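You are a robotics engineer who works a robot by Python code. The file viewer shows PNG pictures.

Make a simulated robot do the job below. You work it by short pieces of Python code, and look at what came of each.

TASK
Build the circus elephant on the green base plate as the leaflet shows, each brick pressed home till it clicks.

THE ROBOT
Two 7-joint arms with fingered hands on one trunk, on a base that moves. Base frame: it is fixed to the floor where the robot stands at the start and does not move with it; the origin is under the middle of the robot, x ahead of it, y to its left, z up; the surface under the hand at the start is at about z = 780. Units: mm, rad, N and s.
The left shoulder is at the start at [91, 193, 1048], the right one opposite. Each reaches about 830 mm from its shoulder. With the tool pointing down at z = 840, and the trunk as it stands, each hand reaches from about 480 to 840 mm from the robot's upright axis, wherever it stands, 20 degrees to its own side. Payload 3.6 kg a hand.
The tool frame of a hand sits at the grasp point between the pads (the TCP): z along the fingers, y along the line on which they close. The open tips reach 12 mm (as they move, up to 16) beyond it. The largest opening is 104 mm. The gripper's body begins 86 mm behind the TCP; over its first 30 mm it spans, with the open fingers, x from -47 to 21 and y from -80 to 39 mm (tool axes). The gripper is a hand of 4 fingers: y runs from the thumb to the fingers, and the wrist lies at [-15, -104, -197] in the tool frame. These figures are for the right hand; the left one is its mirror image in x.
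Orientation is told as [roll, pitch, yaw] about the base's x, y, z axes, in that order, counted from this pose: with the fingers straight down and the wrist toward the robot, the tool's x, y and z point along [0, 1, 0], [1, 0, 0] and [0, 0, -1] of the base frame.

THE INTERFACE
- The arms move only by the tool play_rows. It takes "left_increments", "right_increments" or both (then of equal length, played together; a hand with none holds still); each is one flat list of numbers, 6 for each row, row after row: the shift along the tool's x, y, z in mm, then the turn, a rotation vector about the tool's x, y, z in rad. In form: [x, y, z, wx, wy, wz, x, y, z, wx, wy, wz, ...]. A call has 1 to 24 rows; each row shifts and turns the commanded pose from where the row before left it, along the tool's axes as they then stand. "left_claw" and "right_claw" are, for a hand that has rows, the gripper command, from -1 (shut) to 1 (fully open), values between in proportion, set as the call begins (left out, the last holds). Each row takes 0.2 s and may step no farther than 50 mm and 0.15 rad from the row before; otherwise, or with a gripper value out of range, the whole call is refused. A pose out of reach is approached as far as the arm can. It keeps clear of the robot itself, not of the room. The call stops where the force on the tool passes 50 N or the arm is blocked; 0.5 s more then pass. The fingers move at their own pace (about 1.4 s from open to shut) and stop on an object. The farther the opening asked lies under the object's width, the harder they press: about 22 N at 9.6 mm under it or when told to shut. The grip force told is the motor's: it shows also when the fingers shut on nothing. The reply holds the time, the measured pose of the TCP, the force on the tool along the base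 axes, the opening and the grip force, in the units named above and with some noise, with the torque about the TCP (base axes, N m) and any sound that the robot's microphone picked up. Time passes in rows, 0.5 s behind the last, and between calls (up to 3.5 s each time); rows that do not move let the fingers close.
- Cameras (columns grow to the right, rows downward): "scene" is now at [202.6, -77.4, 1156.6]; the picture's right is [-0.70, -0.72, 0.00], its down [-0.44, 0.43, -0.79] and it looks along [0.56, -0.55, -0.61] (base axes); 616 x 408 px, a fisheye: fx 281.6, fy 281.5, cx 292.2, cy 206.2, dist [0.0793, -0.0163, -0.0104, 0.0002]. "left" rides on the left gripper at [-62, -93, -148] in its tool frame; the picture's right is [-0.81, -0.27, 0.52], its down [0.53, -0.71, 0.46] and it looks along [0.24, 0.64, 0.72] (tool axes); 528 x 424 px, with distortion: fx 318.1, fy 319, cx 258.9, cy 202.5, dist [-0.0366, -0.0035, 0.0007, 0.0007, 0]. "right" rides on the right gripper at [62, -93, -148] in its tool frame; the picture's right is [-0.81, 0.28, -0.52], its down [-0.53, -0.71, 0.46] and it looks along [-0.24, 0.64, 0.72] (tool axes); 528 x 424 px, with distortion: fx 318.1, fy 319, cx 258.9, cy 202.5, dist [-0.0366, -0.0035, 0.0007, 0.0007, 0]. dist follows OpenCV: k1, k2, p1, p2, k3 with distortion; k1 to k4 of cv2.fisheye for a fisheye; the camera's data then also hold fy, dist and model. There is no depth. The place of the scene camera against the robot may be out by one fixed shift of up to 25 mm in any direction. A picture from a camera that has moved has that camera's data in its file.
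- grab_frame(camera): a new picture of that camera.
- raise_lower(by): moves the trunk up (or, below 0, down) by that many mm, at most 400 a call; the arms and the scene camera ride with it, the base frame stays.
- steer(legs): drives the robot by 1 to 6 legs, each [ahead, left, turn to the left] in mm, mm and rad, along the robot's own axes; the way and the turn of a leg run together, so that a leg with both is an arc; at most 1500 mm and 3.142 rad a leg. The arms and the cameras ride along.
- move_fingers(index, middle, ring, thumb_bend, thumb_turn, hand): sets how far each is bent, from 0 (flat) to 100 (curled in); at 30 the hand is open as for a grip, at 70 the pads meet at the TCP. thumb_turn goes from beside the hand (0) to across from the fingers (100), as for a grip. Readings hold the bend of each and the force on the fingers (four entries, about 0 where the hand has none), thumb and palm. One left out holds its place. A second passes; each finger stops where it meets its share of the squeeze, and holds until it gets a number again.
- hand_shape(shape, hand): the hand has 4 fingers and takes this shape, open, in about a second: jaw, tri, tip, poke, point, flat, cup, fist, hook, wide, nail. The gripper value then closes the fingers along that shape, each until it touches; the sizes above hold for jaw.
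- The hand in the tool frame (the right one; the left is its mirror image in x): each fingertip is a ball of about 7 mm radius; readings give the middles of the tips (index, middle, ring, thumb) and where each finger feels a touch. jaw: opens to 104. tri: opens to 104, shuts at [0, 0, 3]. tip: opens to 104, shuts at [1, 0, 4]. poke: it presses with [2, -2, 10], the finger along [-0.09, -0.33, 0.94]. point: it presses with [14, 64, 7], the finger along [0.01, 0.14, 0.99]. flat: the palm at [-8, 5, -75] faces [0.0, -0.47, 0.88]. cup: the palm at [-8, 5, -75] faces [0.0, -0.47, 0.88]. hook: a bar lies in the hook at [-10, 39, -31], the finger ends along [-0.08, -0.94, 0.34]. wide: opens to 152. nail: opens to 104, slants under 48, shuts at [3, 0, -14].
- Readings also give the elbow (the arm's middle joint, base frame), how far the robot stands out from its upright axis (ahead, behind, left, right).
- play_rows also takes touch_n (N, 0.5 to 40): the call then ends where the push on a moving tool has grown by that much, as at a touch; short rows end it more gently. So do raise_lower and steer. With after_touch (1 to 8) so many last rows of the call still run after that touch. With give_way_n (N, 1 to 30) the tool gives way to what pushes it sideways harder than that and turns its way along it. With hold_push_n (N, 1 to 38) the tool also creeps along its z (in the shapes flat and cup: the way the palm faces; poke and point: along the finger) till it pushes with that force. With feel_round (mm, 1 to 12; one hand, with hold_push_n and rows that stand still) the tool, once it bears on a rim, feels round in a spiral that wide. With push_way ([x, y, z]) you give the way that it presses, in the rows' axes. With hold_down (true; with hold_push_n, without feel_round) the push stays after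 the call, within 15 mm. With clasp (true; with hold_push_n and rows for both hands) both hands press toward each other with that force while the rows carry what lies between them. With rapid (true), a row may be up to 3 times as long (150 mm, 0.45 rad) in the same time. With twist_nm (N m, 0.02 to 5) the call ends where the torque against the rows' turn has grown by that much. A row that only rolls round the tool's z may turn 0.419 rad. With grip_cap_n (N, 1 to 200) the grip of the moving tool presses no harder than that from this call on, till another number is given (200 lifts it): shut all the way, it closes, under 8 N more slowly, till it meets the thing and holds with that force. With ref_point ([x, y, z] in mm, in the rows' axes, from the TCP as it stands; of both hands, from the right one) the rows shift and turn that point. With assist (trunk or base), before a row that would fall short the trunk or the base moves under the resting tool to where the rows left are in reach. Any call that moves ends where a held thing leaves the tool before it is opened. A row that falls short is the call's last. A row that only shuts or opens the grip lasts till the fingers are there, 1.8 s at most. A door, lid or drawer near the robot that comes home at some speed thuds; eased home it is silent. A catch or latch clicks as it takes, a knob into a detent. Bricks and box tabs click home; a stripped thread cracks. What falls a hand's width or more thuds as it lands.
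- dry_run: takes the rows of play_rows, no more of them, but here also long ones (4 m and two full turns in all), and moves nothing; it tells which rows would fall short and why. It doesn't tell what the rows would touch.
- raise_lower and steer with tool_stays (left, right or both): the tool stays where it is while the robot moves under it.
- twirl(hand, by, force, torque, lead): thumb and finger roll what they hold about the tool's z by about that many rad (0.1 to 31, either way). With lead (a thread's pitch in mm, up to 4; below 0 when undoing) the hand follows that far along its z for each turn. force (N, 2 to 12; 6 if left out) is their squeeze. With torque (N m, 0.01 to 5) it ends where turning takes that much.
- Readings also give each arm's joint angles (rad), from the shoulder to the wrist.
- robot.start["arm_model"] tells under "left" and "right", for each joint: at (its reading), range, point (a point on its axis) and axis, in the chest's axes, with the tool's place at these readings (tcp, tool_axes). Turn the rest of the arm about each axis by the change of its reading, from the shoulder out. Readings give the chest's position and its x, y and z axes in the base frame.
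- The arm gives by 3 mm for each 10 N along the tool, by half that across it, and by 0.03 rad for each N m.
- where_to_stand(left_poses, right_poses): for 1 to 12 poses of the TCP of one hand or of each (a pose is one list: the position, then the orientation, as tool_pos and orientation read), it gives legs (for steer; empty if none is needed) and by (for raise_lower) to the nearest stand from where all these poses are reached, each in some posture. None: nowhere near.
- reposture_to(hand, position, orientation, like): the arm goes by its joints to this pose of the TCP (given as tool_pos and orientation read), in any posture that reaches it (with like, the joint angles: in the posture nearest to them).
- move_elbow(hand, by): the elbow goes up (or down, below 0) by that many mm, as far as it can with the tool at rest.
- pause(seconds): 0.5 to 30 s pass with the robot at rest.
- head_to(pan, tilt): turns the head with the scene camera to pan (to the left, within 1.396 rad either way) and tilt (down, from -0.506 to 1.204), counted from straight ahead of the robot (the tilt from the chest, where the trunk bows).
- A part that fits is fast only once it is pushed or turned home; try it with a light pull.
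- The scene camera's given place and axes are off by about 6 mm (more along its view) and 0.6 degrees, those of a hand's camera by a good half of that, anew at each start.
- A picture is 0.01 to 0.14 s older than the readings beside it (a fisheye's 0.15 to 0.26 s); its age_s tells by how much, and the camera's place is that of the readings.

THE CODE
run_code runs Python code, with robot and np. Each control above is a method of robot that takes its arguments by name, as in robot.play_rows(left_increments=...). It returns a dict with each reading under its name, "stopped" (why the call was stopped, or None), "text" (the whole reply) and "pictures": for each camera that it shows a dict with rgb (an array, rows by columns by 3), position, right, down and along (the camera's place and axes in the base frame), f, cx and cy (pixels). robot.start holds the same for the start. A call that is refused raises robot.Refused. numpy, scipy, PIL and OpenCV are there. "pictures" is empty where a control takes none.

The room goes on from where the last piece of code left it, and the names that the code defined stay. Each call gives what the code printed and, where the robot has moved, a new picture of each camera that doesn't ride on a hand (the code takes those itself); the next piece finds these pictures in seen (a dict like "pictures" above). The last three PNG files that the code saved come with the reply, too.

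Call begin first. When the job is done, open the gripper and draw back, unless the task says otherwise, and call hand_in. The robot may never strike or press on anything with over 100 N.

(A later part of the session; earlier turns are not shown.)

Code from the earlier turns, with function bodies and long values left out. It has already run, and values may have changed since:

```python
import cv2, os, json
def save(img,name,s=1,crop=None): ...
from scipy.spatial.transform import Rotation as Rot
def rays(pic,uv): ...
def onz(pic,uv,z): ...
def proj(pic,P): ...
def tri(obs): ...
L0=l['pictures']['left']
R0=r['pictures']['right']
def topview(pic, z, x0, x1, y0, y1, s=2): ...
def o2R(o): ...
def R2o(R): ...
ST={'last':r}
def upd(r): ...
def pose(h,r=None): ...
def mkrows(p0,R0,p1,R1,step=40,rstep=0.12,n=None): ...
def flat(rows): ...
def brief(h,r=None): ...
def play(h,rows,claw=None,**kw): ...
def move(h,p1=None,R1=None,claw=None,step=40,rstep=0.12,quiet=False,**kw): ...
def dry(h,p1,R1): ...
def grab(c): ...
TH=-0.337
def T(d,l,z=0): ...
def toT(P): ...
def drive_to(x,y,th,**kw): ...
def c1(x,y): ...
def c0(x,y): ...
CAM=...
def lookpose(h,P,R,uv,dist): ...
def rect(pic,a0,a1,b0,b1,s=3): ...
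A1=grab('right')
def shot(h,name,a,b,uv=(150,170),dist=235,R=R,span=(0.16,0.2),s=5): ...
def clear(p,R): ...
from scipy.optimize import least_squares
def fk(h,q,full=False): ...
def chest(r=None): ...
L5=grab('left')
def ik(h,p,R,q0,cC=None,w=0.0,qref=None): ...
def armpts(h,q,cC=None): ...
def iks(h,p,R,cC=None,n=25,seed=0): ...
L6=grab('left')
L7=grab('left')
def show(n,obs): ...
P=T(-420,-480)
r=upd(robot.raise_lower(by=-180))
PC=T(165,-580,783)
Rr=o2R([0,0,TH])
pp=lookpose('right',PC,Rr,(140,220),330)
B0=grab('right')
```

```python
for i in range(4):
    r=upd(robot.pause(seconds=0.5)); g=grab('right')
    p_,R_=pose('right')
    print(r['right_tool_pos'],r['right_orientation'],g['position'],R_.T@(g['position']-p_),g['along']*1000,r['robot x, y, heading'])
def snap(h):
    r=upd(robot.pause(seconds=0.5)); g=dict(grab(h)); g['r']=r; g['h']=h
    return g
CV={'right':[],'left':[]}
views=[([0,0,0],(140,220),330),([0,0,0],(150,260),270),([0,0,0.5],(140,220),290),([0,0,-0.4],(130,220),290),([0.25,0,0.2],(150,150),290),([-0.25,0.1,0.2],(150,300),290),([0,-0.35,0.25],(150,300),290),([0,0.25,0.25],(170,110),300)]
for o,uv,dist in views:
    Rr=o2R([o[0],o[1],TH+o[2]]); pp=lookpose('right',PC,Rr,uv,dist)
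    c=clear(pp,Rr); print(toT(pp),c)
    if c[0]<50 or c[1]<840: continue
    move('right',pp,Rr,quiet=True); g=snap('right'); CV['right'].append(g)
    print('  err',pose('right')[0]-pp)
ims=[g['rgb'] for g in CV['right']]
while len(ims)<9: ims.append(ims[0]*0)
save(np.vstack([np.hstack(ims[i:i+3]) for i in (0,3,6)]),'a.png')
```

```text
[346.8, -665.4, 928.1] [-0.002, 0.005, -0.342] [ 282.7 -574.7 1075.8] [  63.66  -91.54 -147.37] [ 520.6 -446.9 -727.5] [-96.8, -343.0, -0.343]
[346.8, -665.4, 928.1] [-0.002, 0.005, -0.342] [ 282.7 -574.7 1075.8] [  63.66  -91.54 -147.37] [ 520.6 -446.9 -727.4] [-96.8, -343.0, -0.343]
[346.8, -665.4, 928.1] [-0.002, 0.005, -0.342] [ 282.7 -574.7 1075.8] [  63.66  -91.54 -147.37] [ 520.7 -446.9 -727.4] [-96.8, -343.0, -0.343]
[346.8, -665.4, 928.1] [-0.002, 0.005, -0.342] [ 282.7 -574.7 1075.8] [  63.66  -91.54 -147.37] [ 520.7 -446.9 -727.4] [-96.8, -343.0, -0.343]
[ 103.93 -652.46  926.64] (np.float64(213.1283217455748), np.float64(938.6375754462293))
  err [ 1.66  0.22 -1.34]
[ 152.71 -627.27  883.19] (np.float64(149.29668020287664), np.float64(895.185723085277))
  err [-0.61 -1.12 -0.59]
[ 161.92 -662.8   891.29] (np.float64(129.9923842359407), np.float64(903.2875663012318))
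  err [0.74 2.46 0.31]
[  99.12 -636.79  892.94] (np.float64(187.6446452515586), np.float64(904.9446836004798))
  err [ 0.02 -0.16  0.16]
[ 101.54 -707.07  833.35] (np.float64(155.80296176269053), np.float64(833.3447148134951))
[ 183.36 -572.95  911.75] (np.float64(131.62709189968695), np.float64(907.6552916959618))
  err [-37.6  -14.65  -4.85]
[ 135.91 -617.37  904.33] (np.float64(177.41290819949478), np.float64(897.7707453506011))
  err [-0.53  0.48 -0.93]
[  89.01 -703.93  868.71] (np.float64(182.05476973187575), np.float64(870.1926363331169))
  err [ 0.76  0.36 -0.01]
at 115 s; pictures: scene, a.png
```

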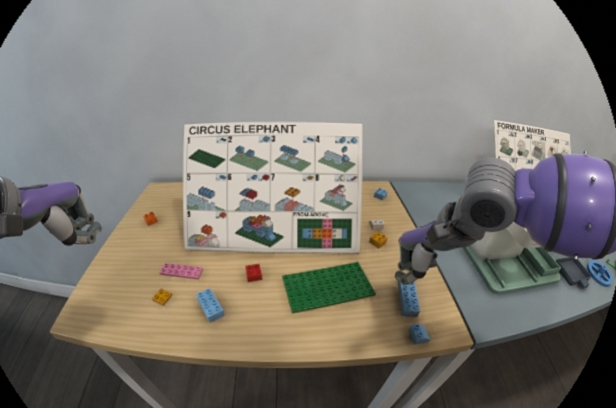

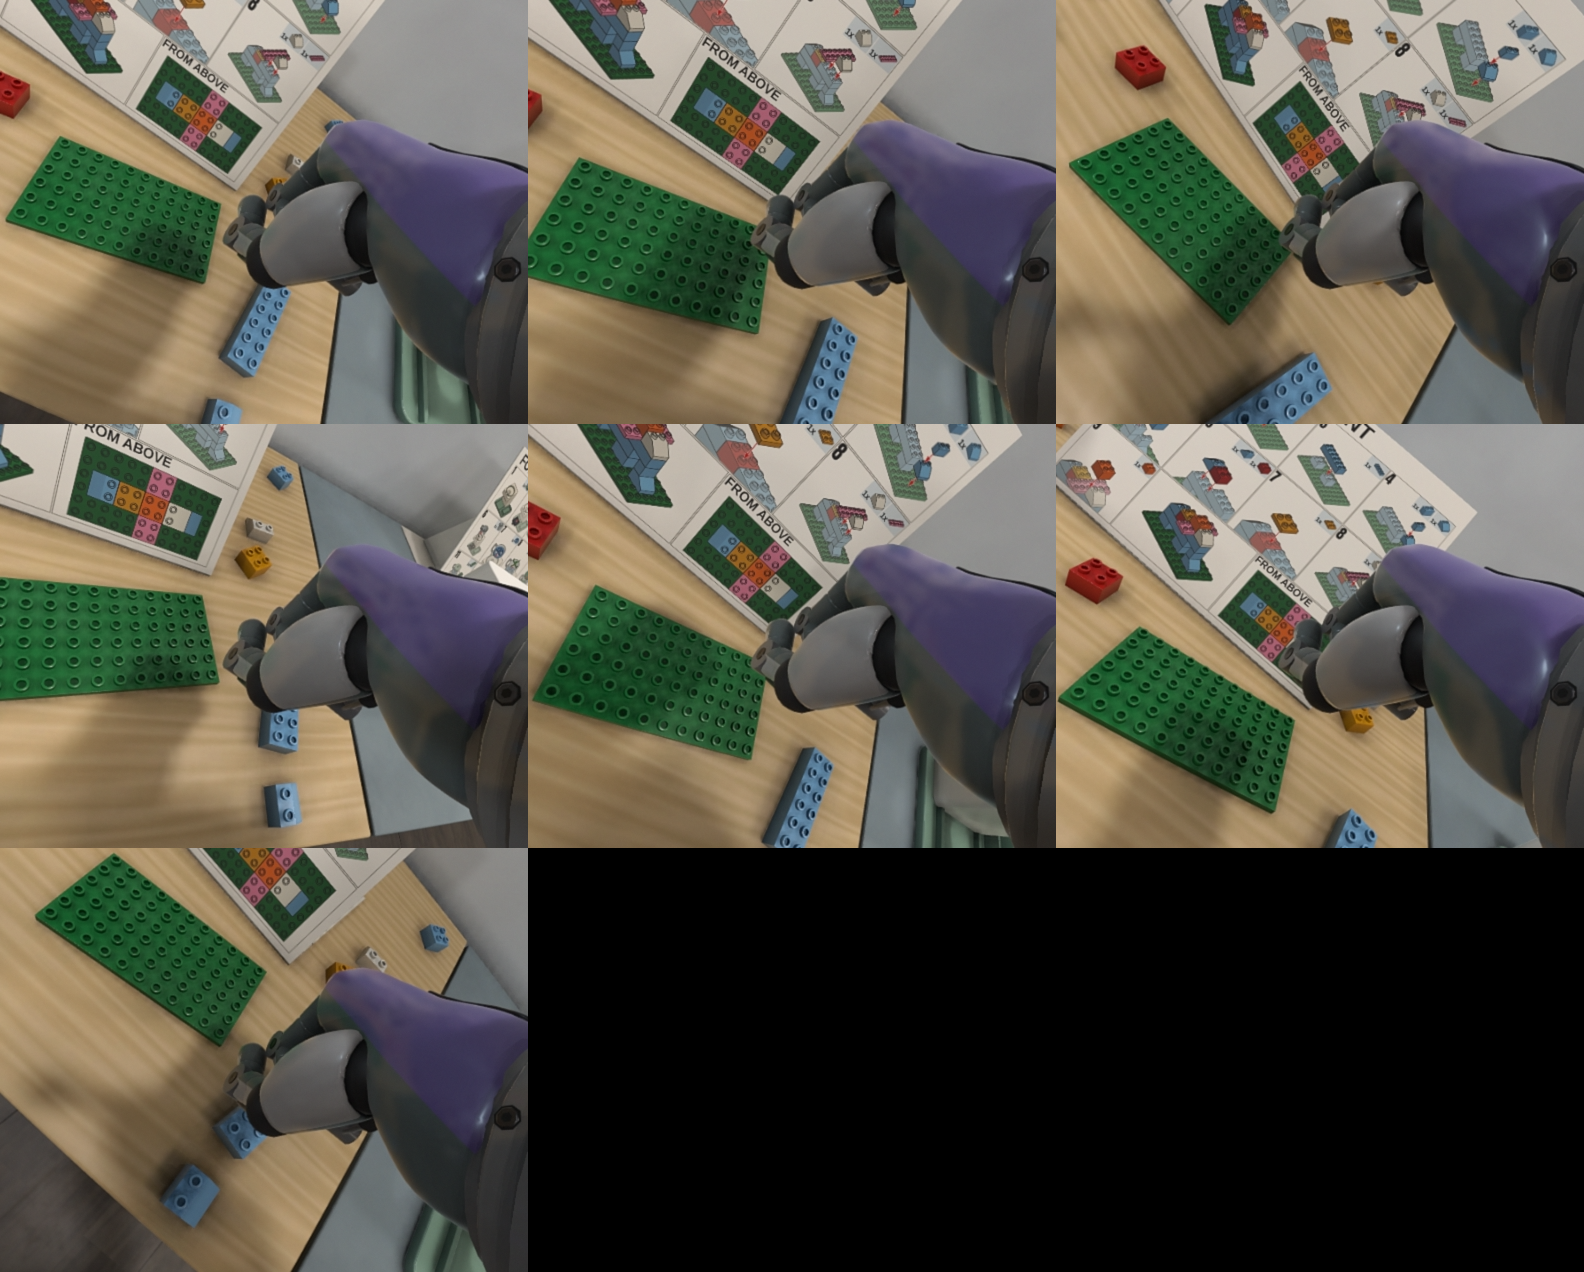

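```python
for g in CV['right']:
    p_,R_=pose('right',g['r']); print(R_.T@(g['position']-p_),1000*R_.T@g['along'],1000*R_.T@g['right'])
g=CV['right'][1]
save(g['rgb'],'a.png',5,(0,150,260,340)); save(CV['right'][2]['rgb'],'b.png',8,(150,340,290,424)); save(CV['right'][6]['rgb'],'c.png',8,(150,240,290,390))
```

```text
[  63.43  -92.13 -146.61] [-246.01  644.96  723.48] [-810.83  272.02 -518.14]
[  64.66  -91.91 -148.41] [-244.94  645.37  723.54] [-808.87  275.36 -519.46]
[  60.98  -90.86 -148.55] [-243.02  644.58  724.91] [-809.69  276.7  -517.49]
[  63.45  -91.93 -148.9 ] [-242.88  642.32  726.98] [-810.1   278.1  -516.23]
[  64.36  -92.46 -149.18] [-242.52  644.18  725.44] [-810.11  276.96 -516.76]
[  62.98  -90.35 -148.62] [-242.5   646.57  723.35] [-811.33  273.64 -516.55]
[  62.47  -91.68 -149.58] [-243.72  644.25  724.93] [-811.73  273.59 -516.06]
at 115 s; pictures: a.png, b.png, c.png
```

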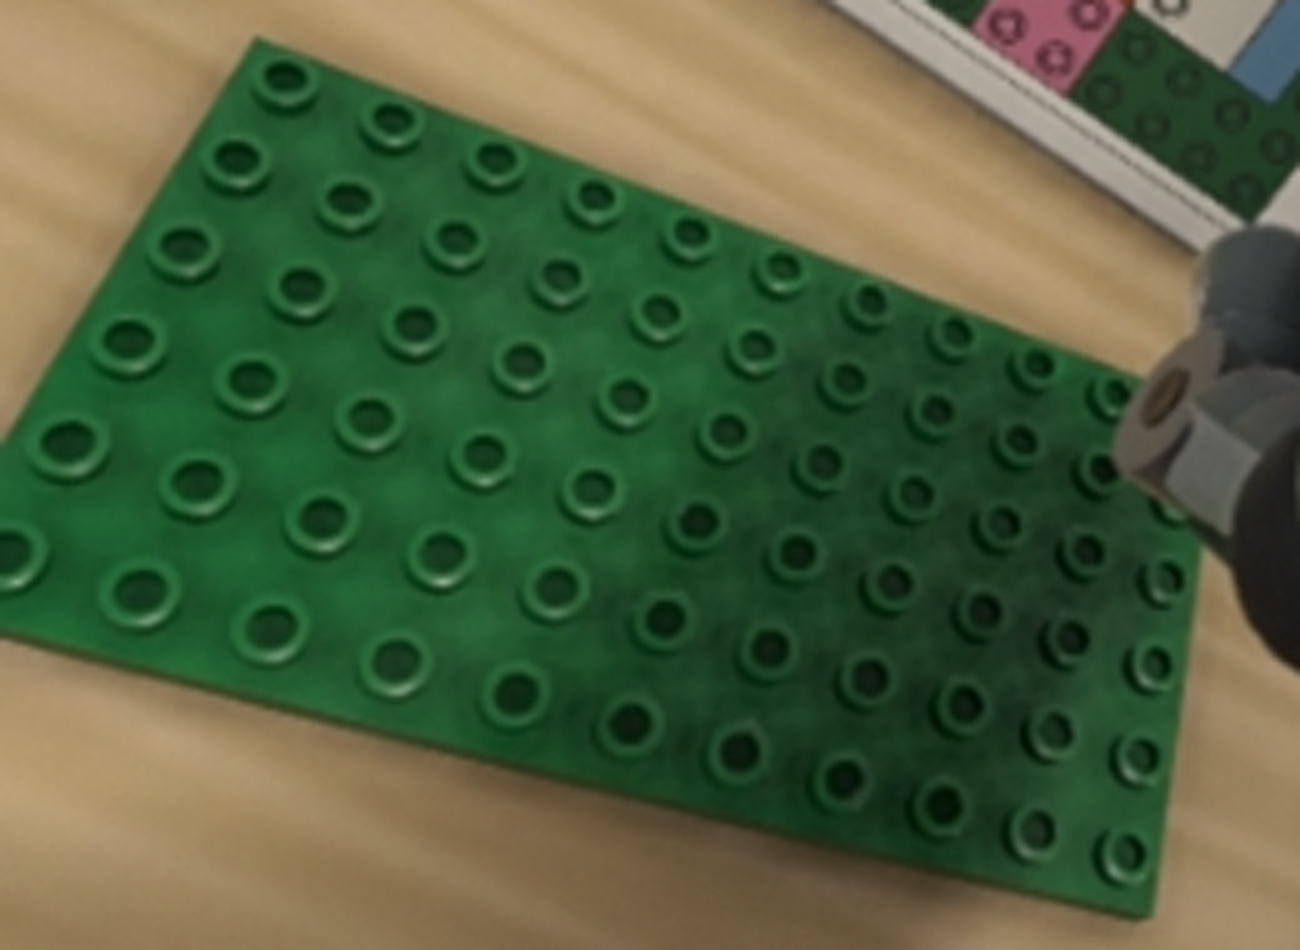

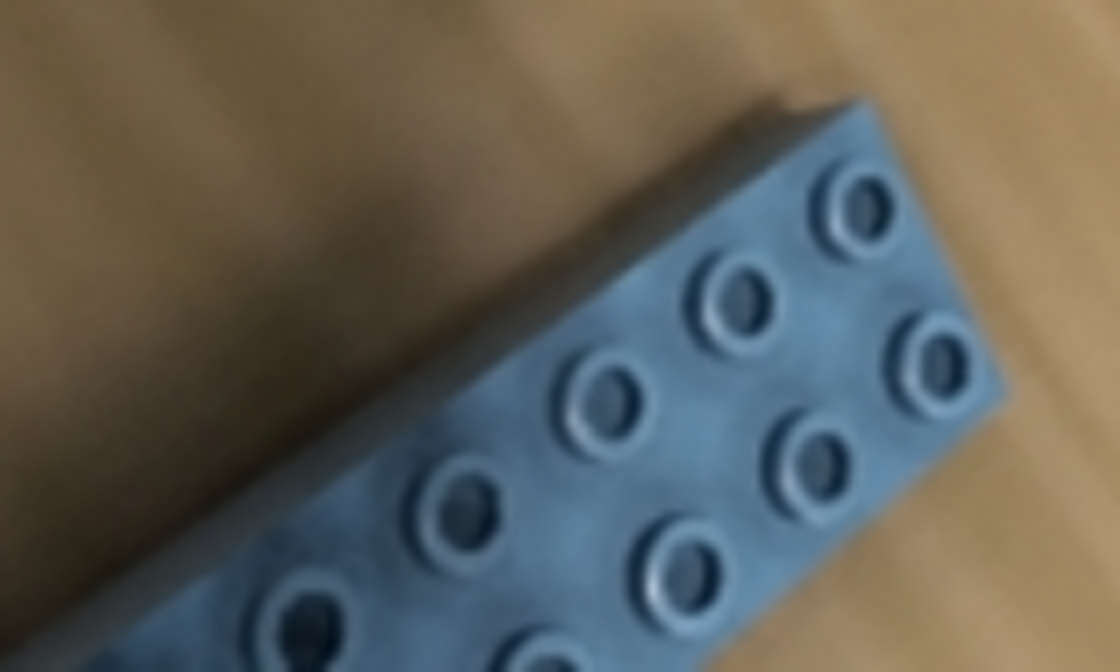

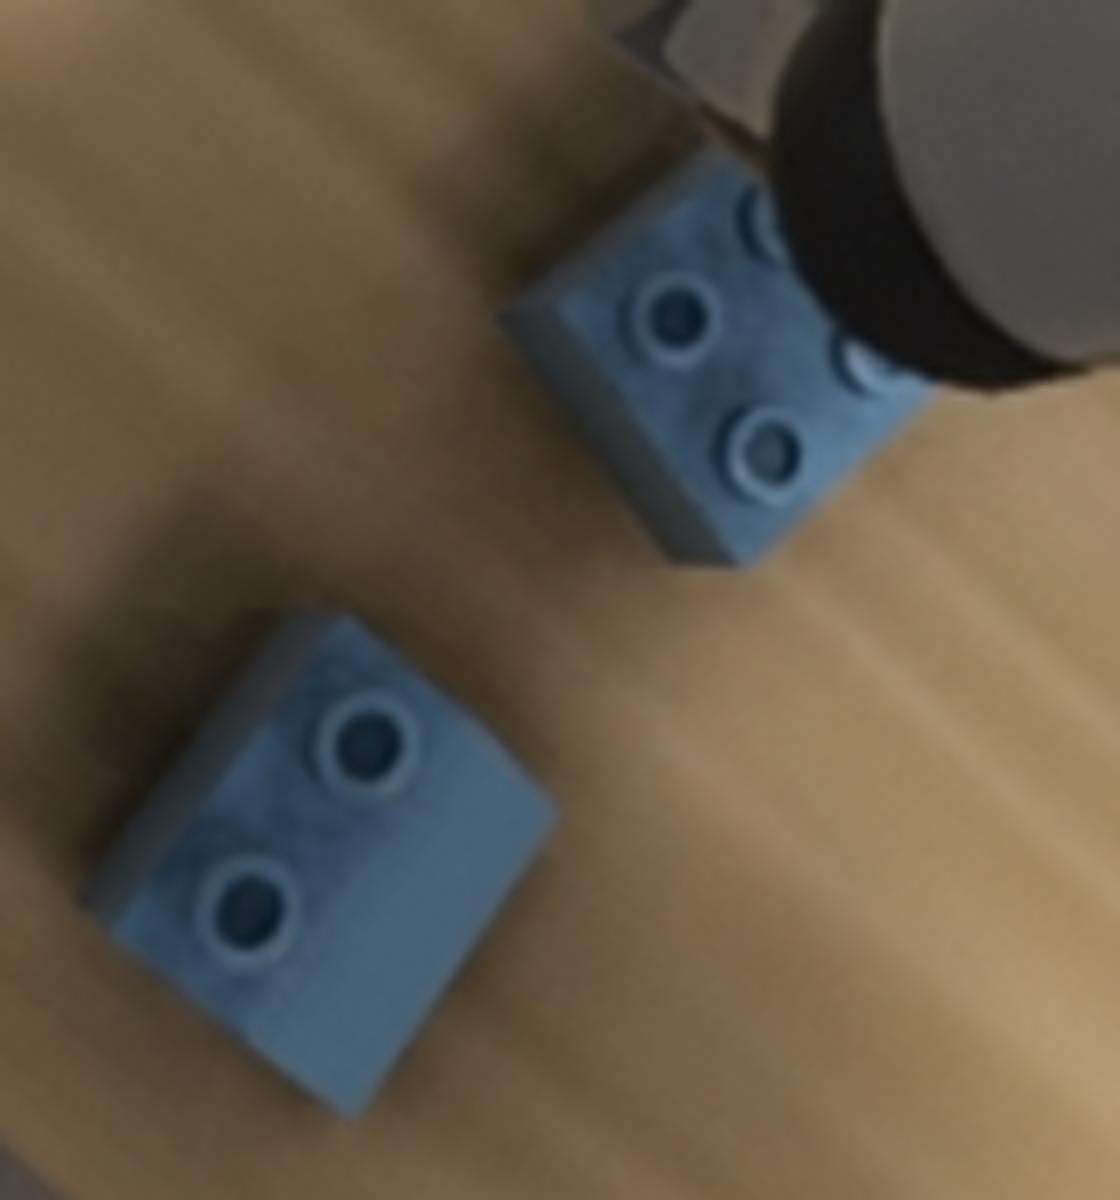

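```python
def Rz(a): return Rot.from_rotvec([0,0,a]).as_matrix()
def ringkern(s,ri=2.9,ro=4.6):
    n=int(np.ceil(ro*s))+1; y,x=np.mgrid[-n:n+1,-n:n+1]/s; rr=np.hypot(x,y)
    sm=lambda t:np.clip(t*s*0.7+0.5,0,1)
    inner=sm(ri-rr)*sm(rr-1.2); ring=sm(rr-ri)*sm(ro-0.2-rr)
    return (ring/ring.sum()-inner/inner.sum()).astype(np.float32)
def gray(pic):
    if '_g' not in pic: pic['_g']=np.log(pic['rgb'].astype(np.float32).mean(2)+8)
    return pic['_g']
def findstuds(pic,P,R,win=3.0,s=6,thr=0.08):
    # P: predicted stud-top centres (N,3); R: brick axes. returns uv, score
    K=ringkern(s); hw=int((win+6)*s); ax=np.arange(-hw,hw+1)/s
    X,Y=np.meshgrid(ax,ax); out=[];G=gray(pic)
    for p in P:
        W=p+X.reshape(-1,1)*R[:,0]+Y.reshape(-1,1)*R[:,1]
        uv=proj(pic,W).reshape(X.shape+(2,)).astype(np.float32)
        c=uv[hw,hw]
        if not(8<c[0]<G.shape[1]-8 and 8<c[1]<G.shape[0]-8): out.append((np.nan,np.nan,0));continue
        im=cv2.remap(G,uv[...,0],uv[...,1],cv2.INTER_CUBIC,borderMode=cv2.BORDER_REPLICATE)
        f=cv2.filter2D(im,-1,K); f2=np.where(np.hypot(X,Y)<=win,f,-9)
        i,j=np.unravel_index(f2.argmax(),f.shape)
        if np.hypot(X[i,j],Y[i,j])>win-0.25 or f[i,j]<thr: out.append((np.nan,np.nan,0));continue
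        dj=0.5*(f[i,j-1]-f[i,j+1])/(f[i,j-1]-2*f[i,j]+f[i,j+1]); di=0.5*(f[i-1,j]-f[i+1,j])/(f[i-1,j]-2*f[i,j]+f[i+1,j])
        q=proj(pic,p+(X[i,j]+dj/s)*R[:,0]+(Y[i,j]+di/s)*R[:,1])[0]
        out.append((q[0],q[1],f[i,j]))
    return np.array(out)
# plate frame: x along the long side (to my right), y away from me, z up
GS=np.array([[(i-5)*16,(j-2.5)*16,0] for i in range(11) for j in range(6)],float)
g=CV['right'][0]
cs=onz(g,[(20,210),(62.5,141),(212.5,203),(199,269)],783); print(cs, [np.linalg.norm(cs[i]-cs[i-1]) for i in range(4)])
c0_=cs.mean(0); ex=(cs[2]+cs[3]-cs[0]-cs[1]); yaw0=np.arctan2(ex[1],ex[0]); print(c0_,toT(c0_),yaw0)
def detect_grid(g,c,R,G=GS,wins=(6,2.5,1.5)):
    for w in wins:
        d=findstuds(g,c+G@R.T,R,win=w); ok=~np.isnan(d[:,0])
        def f(x): return (proj(g,c+x[:3]+G[ok]@(Rot.from_rotvec(x[3:]).as_matrix()@R).T)-d[ok,:2]).ravel()
        s=least_squares(f,np.zeros(6),loss='cauchy',f_scale=0.5,x_scale=[1,1,1,.01,.01,.01])
        c=c+s.x[:3];R=Rot.from_rotvec(s.x[3:]).as_matrix()@R
    e=np.full(len(G),99.);e[ok]=np.linalg.norm(s.fun.reshape(-1,2),axis=1)
    good=e<0.8
    return c,R,d[:,:2],good,np.sqrt((e[good]**2).mean())
for g in CV['right']:
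    c,R_,d,good,rms=detect_grid(g,c0_,Rz(yaw0)); g['det']=(d,good)
    print(c,Rot.from_matrix(R_).as_euler('xyz')*1000,good.sum(),rms)
```

```text
[[ 415.77 -520.9   783.  ]
 [ 495.46 -529.61  783.  ]
 [ 476.1  -689.21  783.  ]
 [ 396.25 -680.63  783.  ]] [np.float64(160.91711073636483), np.float64(80.17211717366297), np.float64(160.76856102278995), np.float64(80.30725538570938)]
[ 445.9  -605.09  783.  ] [ 175.53 -564.82  783.  ] -1.6919696541617135
[ 441.96 -606.66  788.12] [    1.98     5.04 -1692.27] 66 0.09468575112638133
[ 441.86 -606.76  789.75] [   -0.19     3.7  -1692.65] 63 0.0760625871677768
[ 441.22 -608.16  789.49] [   -0.81     3.4  -1692.88] 65 0.09090618828728832
[ 442.52 -606.05  789.1 ] [    0.58     5.66 -1692.12] 60 0.0785455005677996
[ 441.38 -606.46  789.53] [   -2.76     6.4  -1693.88] 65 0.08651800978600736
[ 442.12 -606.66  789.74] [    3.61     4.56 -1690.49] 66 0.10602634426200351
[ 441.27 -607.51  790.82] [    0.52     3.72 -1696.  ] 66 0.09661655216992071
at 115 s; pictures: none, as the robot has not moved
```

```python
def camR(g): 
    M=np.stack([g['right'],g['down'],g['along']],1); U,_,V=np.linalg.svd(M); return U@V
def withpose(g,p,R):
    q=dict(g); q['position']=p;q['right']=R[:,0];q['down']=R[:,1];q['along']=R[:,2]; return q
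def cam_from_cam(g,x):
    R=camR(g); return withpose(g,g['position']+R@x[:3],R@Rot.from_rotvec(x[3:6]).as_matrix())
def cam_from_tool(g,x):
    h=g['h'];p_,R_=pose(h,g['r']); c=CAM[h]; Rc=camR(c)
    return withpose(g,p_+R_@(c['p']+Rc@x[:3]),R_@Rc@Rot.from_rotvec(x[3:6]).as_matrix())
def cam_from_fk(g,x):
    h=g['h'];c,C=chest(g['r']);p_,R_=fk(h,g['r'][h+'_joint angles']);p_=c+C@p_;R_=C@R_; c=CAM[h]; Rc=camR(c)
    return withpose(g,p_+R_@(c['p']+Rc@x[:3]),R_@Rc@Rot.from_rotvec(x[3:6]).as_matrix())
def ba(views,fn,scale=False):
    def f(x):
        res=[];P=x[6:9]+(GS*(1+x[10]*scale))@Rz(x[9]).T
        for g in views:
            d,good=g['det']; res.append((proj(fn(g,x),P[good])-d[good]).ravel())
        return np.concatenate(res+[x[10:11]*1e-3])
    s=least_squares(f,np.r_[np.zeros(6),442,-607,789,-1.692,0],x_scale=[1,1,1,.01,.01,.01,1,1,1,.01,.01])
    print(fn.__name__,s.x[:3],s.x[3:6]*1000,s.x[6:9],round(s.x[9],4),round(s.x[10],4),'rms',np.sqrt((s.fun**2).mean()))
    return s.x
for fn in(cam_from_cam,cam_from_tool,cam_from_fk):
    ba(CV['right'],fn);ba(CV['right'],fn,True)
```

```text
cam_from_cam [ 0.78 -2.65 -0.46] [ 1.52  4.5  -4.05] [ 443.94 -607.63  791.92] -1.6908 0.0 rms 0.3583333529275353
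cam_from_cam [ 0.78 -2.67 -0.49] [ 1.38  4.52 -4.03] [ 443.95 -607.62  791.88] -1.6909 0.0003 rms 0.35825214720901877
cam_from_tool [-2.24 -0.56  1.23] [-8.64 15.49  1.85] [ 440.48 -610.39  787.85] -1.7011 0.0 rms 0.6015509124783773
cam_from_tool [-2.08 -0.04  1.8 ] [-6.06 15.13  1.51] [ 440.34 -610.46  788.61] -1.6996 -0.0056 rms 0.5842336277264936
cam_from_fk [2.25 1.42 0.25] [ 3.91 -2.93  2.81] [ 441.   -608.23  790.06] -1.6924 0.0 rms 0.8276744629655073
cam_from_fk [2.21 1.24 0.06] [ 3.03 -2.84  2.91] [ 441.05 -608.21  789.82] -1.6929 0.0018 rms 0.8263758224884938
at 115 s; pictures: none, as the robot has not moved
```

```python
XC={}
XC['right']=ba(CV['right'],cam_from_cam)[:6]
move('right',T(60,-760,980),o2R([0,0,TH]))
PC=np.array([443,-607,790.])
views=[([0,0,0],(378,220),330),([0,0,-0.5],(378,220),290),([0,-0.1,-0.9],(378,240),290),([-0.2,0,-0.4],(368,170),310),([0,-0.35,-0.4],(368,300),290),([0,0.25,-0.4],(348,110),300),([0.3,-0.2,-1.0],(378,300),280)]
for o,uv,dist in views:
    Rr=o2R([o[0],o[1],TH+o[2]]); pp=lookpose('left',PC,Rr,uv,dist)
    c=clear(pp,Rr); print(toT(pp),c)
    if c[0]<50 or c[1]<850: continue
    move('left',pp,Rr,quiet=True); g=snap('left'); CV['left'].append(g)
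    print('  err',pose('left')[0]-pp)
    c,R_,d,good,rms=detect_grid(g,np.array([443,-607,790.]),Rz(-1.692)); g['det']=(d,good)
    print(c,Rot.from_matrix(R_).as_euler('xyz')*1000,good.sum(),rms)
ims=[g['rgb'] for g in CV['left']]
while len(ims)<9: ims.append(ims[0]*0)
save(np.vstack([np.hstack(ims[i:i+3]) for i in (0,3,6)]),'a.png')
for fn in(cam_from_cam,cam_from_tool,cam_from_fk): ba(CV['left'],fn)
```

```text
cam_from_cam [ 0.78 -2.65 -0.46] [ 1.52  4.5  -4.05] [ 443.94 -607.63  791.92] -1.6908 0.0 rms 0.3583333529275353
right t 116.2 pos [272.1, -751.2, 979.6] o [-0.001, 0.003, -0.337] F [0.7, 0.2, 0.8] M [-0.01, -0.01, -0.03] w 0.0 g 0.1 stopped None []
[ 111.54 -494.99  933.2 ] (np.float64(209.72202877972202), np.float64(945.1980488067038))
  err [-2.59 -2.18  2.9 ]
[ 444.64 -611.07  784.79] [    7.06     2.74 -1693.71] 66 0.07866174639843697
[ 169.78 -484.33  897.9 ] (np.float64(126.39811654114676), np.float64(909.9013156180124))
  err [ 0.72  1.82 -2.2 ]
[ 443.71 -613.36  784.59] [    6.92    -0.25 -1695.74] 66 0.07871352685900143
[ 196.31 -496.25  900.84] (np.float64(104.17379166452201), np.float64(907.5876576710882))
  err [ 0.02 -1.26 -1.64]
[ 442.31 -615.1   786.05] [    5.      -6.59 -1695.28] 66 0.1117626060531348
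[ 133.5  -434.15  872.  ] (np.float64(142.21061777195587), np.float64(874.4251018026785))
  err [-0.54  0.87  2.  ]
[ 444.   -613.75  784.76] [    7.5     -2.06 -1694.  ] 66 0.08866311852027686
[ 149.73 -525.88  910.86] (np.float64(164.20554392365193), np.float64(904.3014972652941))
  err [-1.62  0.71 -0.96]
[ 442.71 -612.18  784.45] [  -71.32   -83.86 -1705.16] 11 0.5216309545818453
[ 116.5  -433.49  875.47] (np.float64(157.39776834640435), np.float64(876.9515272686356))
  err [ 2.79 -2.07  1.13]
[ 442.26 -611.11  783.95] [    7.02     2.5  -1694.87] 66 0.08804923710421882
[ 166.49 -556.21  914.23] (np.float64(151.71308441531065), np.float64(901.5188035939609))
  err [-1.61 -0.22 -0.93]
[ 442.49 -613.85  784.37] [    6.41    -4.39 -1696.28] 66 0.10140651847984487
cam_from_cam [-7.02  0.41 -3.87] [ 3.42 20.1   7.95] [ 440.83 -610.59  789.37] -1.7106 0.0 rms 0.7900657831235066
cam_from_tool [ 4.63  1.13 -4.6 ] [-6.41 -6.86  8.17] [ 439.27 -610.59  787.02] -1.6951 0.0 rms 0.6920757631506801
cam_from_fk [ 0.42  1.5  -6.  ] [-10.53  -0.48  -1.03] [ 440.2  -608.44  790.26] -1.6884 0.0 rms 0.6367913931310374
at 131 s; pictures: scene, a.png
```

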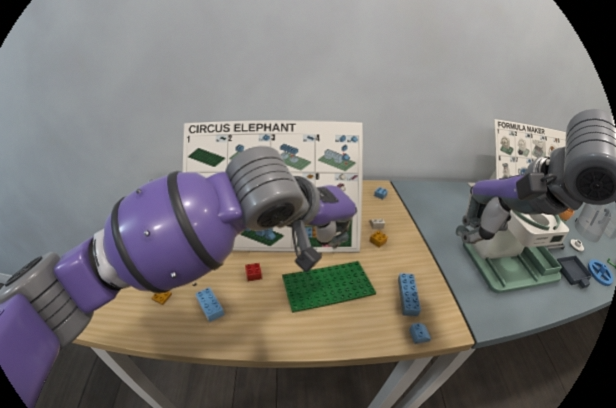

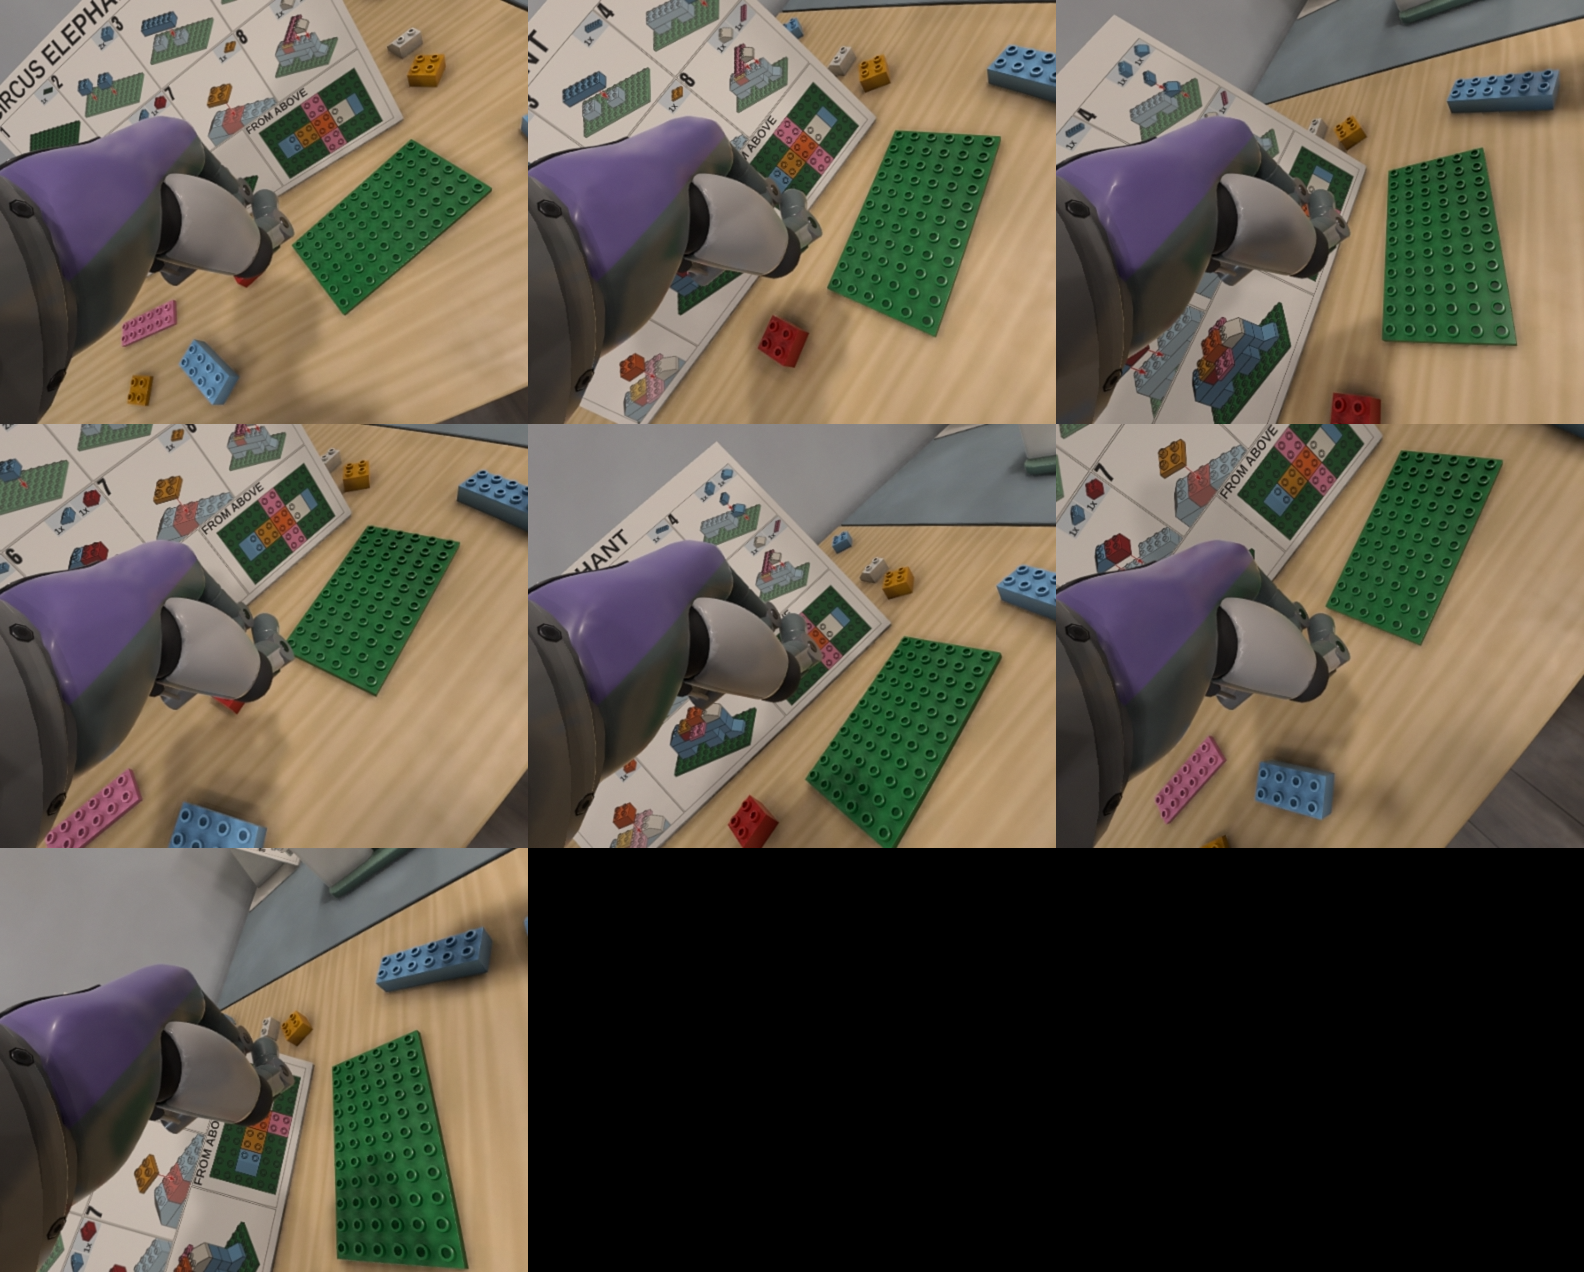

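```python
for g in CV['left']:
    c,R_,d,good,rms=detect_grid(g,np.array([443,-613,784.5]),Rz(-1.695),wins=(4,2.5,1.5)); g['det']=(d,good); g['pnp']=(c,R_)
    print(c,Rot.from_matrix(R_).as_euler('xyz')*1000,good.sum(),rms)
for g in CV['right']:
    c,R_,d,good,rms=detect_grid(g,np.array([442,-607,789.5]),Rz(-1.692),wins=(4,2.5,1.5)); g['det']=(d,good); g['pnp']=(c,R_)
for fn in(cam_from_cam,cam_from_tool,cam_from_fk): ba(CV['left'],fn)
def ba2(fn):
    def f(x):
        res=[]
        for k,h in enumerate(('right','left')):
            for g in CV[h]:
                c,R_=g['pnp']; Rc=camR(g)
                cl=Rc.T@(c-g['position']); Rl=Rc.T@R_
                g2=fn(g,x[6*k:6*k+6]); R2=camR(g2)
                res.append(np.r_[g2['position']+R2@cl-x[12:15],300*Rot.from_matrix(R2@Rl@Rz(x[15]).T).as_rotvec()])
        return np.concatenate(res)
    s=least_squares(f,np.r_[np.zeros(12),442,-607,789,-1.692])
    print(fn.__name__,s.x[:3],s.x[3:6]*1000,s.x[6:9],s.x[9:12]*1000,s.x[12:15],round(s.x[15],4),'rms',np.sqrt((s.fun.reshape(-1,6)**2).mean(0)))
    return s
for fn in(cam_from_tool,cam_from_fk,cam_from_cam): s=ba2(fn)
print(s.fun.reshape(-1,6))
```

```text
[ 444.64 -611.07  784.79] [    7.05     2.73 -1693.72] 66 0.07863783064053022
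[ 443.71 -613.36  784.59] [    6.92    -0.25 -1695.74] 66 0.07876238449337847
[ 442.31 -615.1   786.05] [    5.      -6.6  -1695.28] 66 0.1116916998683367
[ 444.   -613.75  784.76] [    7.49    -2.07 -1694.  ] 66 0.08863452335752535
[ 445.88 -615.03  782.08] [  -21.45    50.32 -1687.46] 17 0.4432719524858397
[ 442.26 -611.11  783.95] [    7.03     2.5  -1694.87] 66 0.08811251716474043
[ 442.49 -613.85  784.37] [    6.41    -4.39 -1696.28] 66 0.10143911722154314
cam_from_cam [-6.01  1.61 -4.83] [ 4.75 14.63  5.01] [ 441.12 -610.01  789.4 ] -1.7079 0.0 rms 0.8030265423104203
cam_from_tool [ 5.51  2.28 -5.2 ] [ -4.91 -11.06   5.39] [ 439.47 -610.14  786.93] -1.6927 0.0 rms 0.6890561176353549
cam_from_fk [-0.27  1.76 -6.41] [-9.6   0.01 -1.67] [ 440.51 -608.37  790.51] -1.689 0.0 rms 0.6201308279960001
cam_from_tool [1.91 0.15 2.25] [-2.27  3.58 -4.34] [-0.45  1.94 -3.93] [-3.37  3.29 -5.5 ] [ 441.06 -611.04  788.3 ] -1.6897 rms [0.73 0.72 1.27 3.79 1.62 0.56]
cam_from_fk [ 2.38 -1.35 -0.27] [-0.72  2.13 -5.51] [-2.01  2.14 -5.97] [-4.44  2.42 -7.18] [ 441.49 -609.41  791.41] -1.6875 rms [0.79 0.58 1.43 3.82 1.78 0.6 ]
cam_from_cam [ 1.81 -0.79  0.95] [ 0.9   1.87 -5.36] [-4.58  1.51 -5.88] [-0.3   2.   -8.41] [ 442.83 -609.17  790.15] -1.6893 rms [0.6  0.69 1.29 3.96 1.84 0.56]
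[[ 0.1   0.04 -1.44  0.1  -0.44  0.14]
 [ 0.05 -0.06  0.26 -0.22  0.26  0.03]
 [ 0.4  -0.61 -0.06 -0.28 -0.22 -0.04]
 [-0.38  0.54 -0.52  0.57  0.44  0.19]
 [-0.34  0.28  0.34  0.79  1.09 -0.27]
 [ 0.6   0.22  0.95 -0.41 -1.23  0.15]
 [-0.03  0.12  0.75  0.02 -0.33 -0.67]
 [-0.69  1.02  0.78 -1.42 -1.74  0.27]
 [ 0.15 -0.3   0.58 -1.86 -0.7  -0.35]
 [ 0.09 -1.51  1.59 -3.06  0.74 -0.41]
 [ 1.16  0.25  0.29 -2.32 -0.73  0.2 ]
 [ 0.24 -1.01 -3.87 13.78  6.13  1.45]
 [ 0.16  1.19  0.79 -0.83 -1.3   0.37]
 [-1.5  -0.19 -0.46 -2.75  0.29 -1.05]]
at 131 s; pictures: none, as the robot has not moved
```

```python
def overlay(pic,pts=None,lines=None,crop=None,s=4,col=(255,0,255)):
    im=pic['rgb']; crop=crop or (0,0,im.shape[1],im.shape[0])
    crop=(max(0,int(crop[0])),max(0,int(crop[1])),min(im.shape[1],int(crop[2])),min(im.shape[0],int(crop[3])))
    a=cv2.resize(im[crop[1]:crop[3],crop[0]:crop[2]],None,fx=s,fy=s,interpolation=cv2.INTER_CUBIC).copy()
    tr=lambda uv:((np.array(uv)-crop[:2]+0.5)*s-0.5)
    if pts is not None:
        for q in tr(pts):
            if np.isfinite(q).all(): cv2.circle(a,(int(round(q[0])),int(round(q[1]))),2,col,-1)
    for L in (lines or []):
        cv2.polylines(a,[np.round(tr(L)*16).astype(np.int32)],False,col,1,cv2.LINE_AA,4)
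    return a
g=CV['left'][4]
save(overlay(g,proj(g,np.array([443,-613,784.5])+GS@Rz(-1.695).T),crop=(260,190,500,424)),'a.png')
print(findstuds(g,np.array([443,-613,784.5])+GS@Rz(-1.695).T,Rz(-1.695),win=4)[:,2])
```

```text
[0.68 0.   0.   0.   0.   0.   0.65 0.   0.   0.   0.   0.   0.   0.   0.   0.   0.   0.   0.   0.   0.   0.   0.   0.   0.   0.   0.   0.   0.
 0.   0.   0.   0.   0.   0.   0.   0.   0.   0.   0.   0.   0.26 0.   0.   0.   0.   0.   0.31 0.   0.   0.   0.   0.31 0.32 0.   0.   0.   0.34
 0.31 0.32 0.   0.   0.   0.29 0.33 0.27]
at 131 s; pictures: a.png
```

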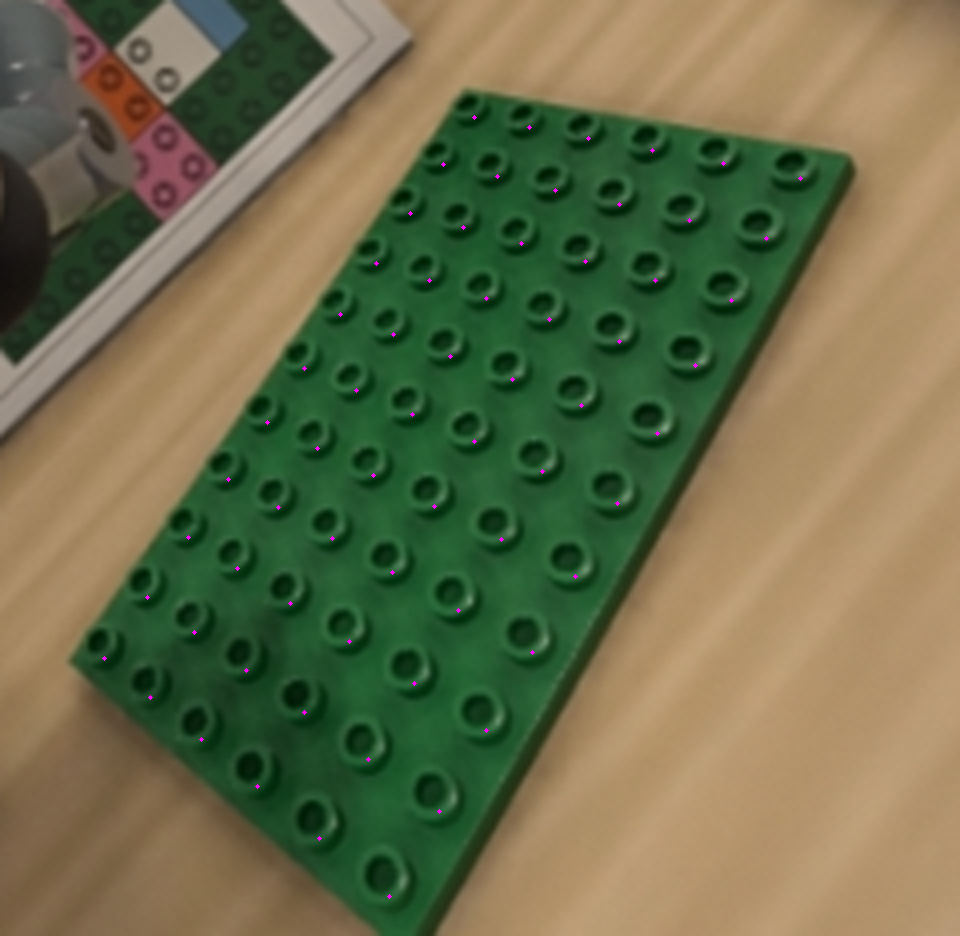

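```python
def response(pic,c,R,hx,hy,s=4):
    ax=np.arange(-int(hx*s),int(hx*s)+1)/s; ay=np.arange(-int(hy*s),int(hy*s)+1)/s
    X,Y=np.meshgrid(ax,ay); W=c+X.reshape(-1,1)*R[:,0]+Y.reshape(-1,1)*R[:,1]
    uv=proj(pic,W).reshape(X.shape+(2,)).astype(np.float32)
    im=cv2.remap(gray(pic),uv[...,0],uv[...,1],cv2.INTER_CUBIC,borderMode=cv2.BORDER_REPLICATE)
    return np.clip(cv2.filter2D(im,-1,ringkern(s)),-0.3,0.35),ax,ay
def coarse(pic,c,R,G,rng=7.5,dyaw=0.0,s=4):
    # G: planar stud set (same z). search shift and yaw
    z=G[0,2]; hx=np.abs(G[:,:2]).max()*1.2+rng+8
    f,ax,ay=response(pic,c+R[:,2]*z,R,hx,hx,s); n=int(rng*s); best=(-9,)
    for a in (np.arange(-dyaw,dyaw+1e-6,0.02) if dyaw else [0.]):
        Q=G@Rz(a).T; acc=0
        for q in Q:
            j=int(round((q[0]-ax[0])*s)); i=int(round((q[1]-ay[0])*s)); acc=acc+f[i-n:i+n+1,j-n:j+n+1]
        i,j=np.unravel_index(acc.argmax(),acc.shape)
        if acc[i,j]>best[0]: best=(acc[i,j],(j-n)/s,(i-n)/s,a)
    return c+R@np.array([best[1],best[2],0]),R@Rz(best[3]),best[0]/len(G)
g=CV['left'][4]
c,R_,sc=coarse(g,np.array([443,-613,784.5]),Rz(-1.695),GS)
c,R_,d,good,rms=detect_grid(g,c,R_,wins=(2.5,2,1.5)); g['det']=(d,good); g['pnp']=(c,R_);print(c,good.sum(),rms)
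for fn in(cam_from_tool,cam_from_fk,cam_from_cam): s=ba2(fn)
print(s.fun.reshape(-1,6))
```

```text
[ 444.77 -615.07  786.98] 66 0.11053721939255119
cam_from_tool [ 0.75 -0.15  0.98] [-6.47  7.11  1.1 ] [-1.29  0.94 -3.89] [-6.14  8.51  3.86] [ 440.2  -610.51  788.72] -1.6978 rms [0.5  0.5  0.42 0.46 0.39 0.43]
cam_from_fk [ 1.24 -1.63 -1.53] [-4.88  5.62 -0.13] [-2.84  1.14 -5.93] [-7.24  7.61  2.11] [ 440.64 -608.88  791.83] -1.6955 rms [0.66 0.44 0.45 0.45 0.54 0.27]
cam_from_cam [ 0.67 -1.06 -0.31] [-3.24  5.34  0.  ] [-5.41  0.51 -5.84] [-3.13  7.16  0.87] [ 441.98 -608.66  790.57] -1.6972 rms [0.5  0.64 0.64 0.47 0.48 0.29]
[[ 0.2  -0.09 -1.44  0.07 -0.38  0.24]
 [ 0.11  0.22  0.28 -0.24  0.33  0.13]
 [ 0.35 -1.02 -0.05 -0.34 -0.17  0.06]
 [ 0.12  0.77 -0.51  0.58  0.51  0.28]
 [-0.32  0.62  0.32  0.54  0.84 -0.14]
 [ 0.25  0.4   0.54  0.32 -1.23  0.37]
 [ 0.3  -0.69  0.87 -0.58 -0.22 -0.5 ]
 [-1.11  0.78  0.03  0.15  0.02  0.35]
 [ 0.21 -0.14 -0.06  0.38  0.09 -0.25]
 [ 0.6  -1.1   0.98 -0.62  0.37 -0.21]
 [ 0.77  0.04 -0.6  -0.52 -0.08 -0.1 ]
 [-0.45 -0.74  0.59 -0.45 -0.45 -0.53]
 [-0.37  0.75 -0.24  0.89  0.11  0.31]
 [-0.67  0.2  -0.7   0.22 -0.21 -0.  ]]
at 131 s; pictures: none, as the robot has not moved
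```

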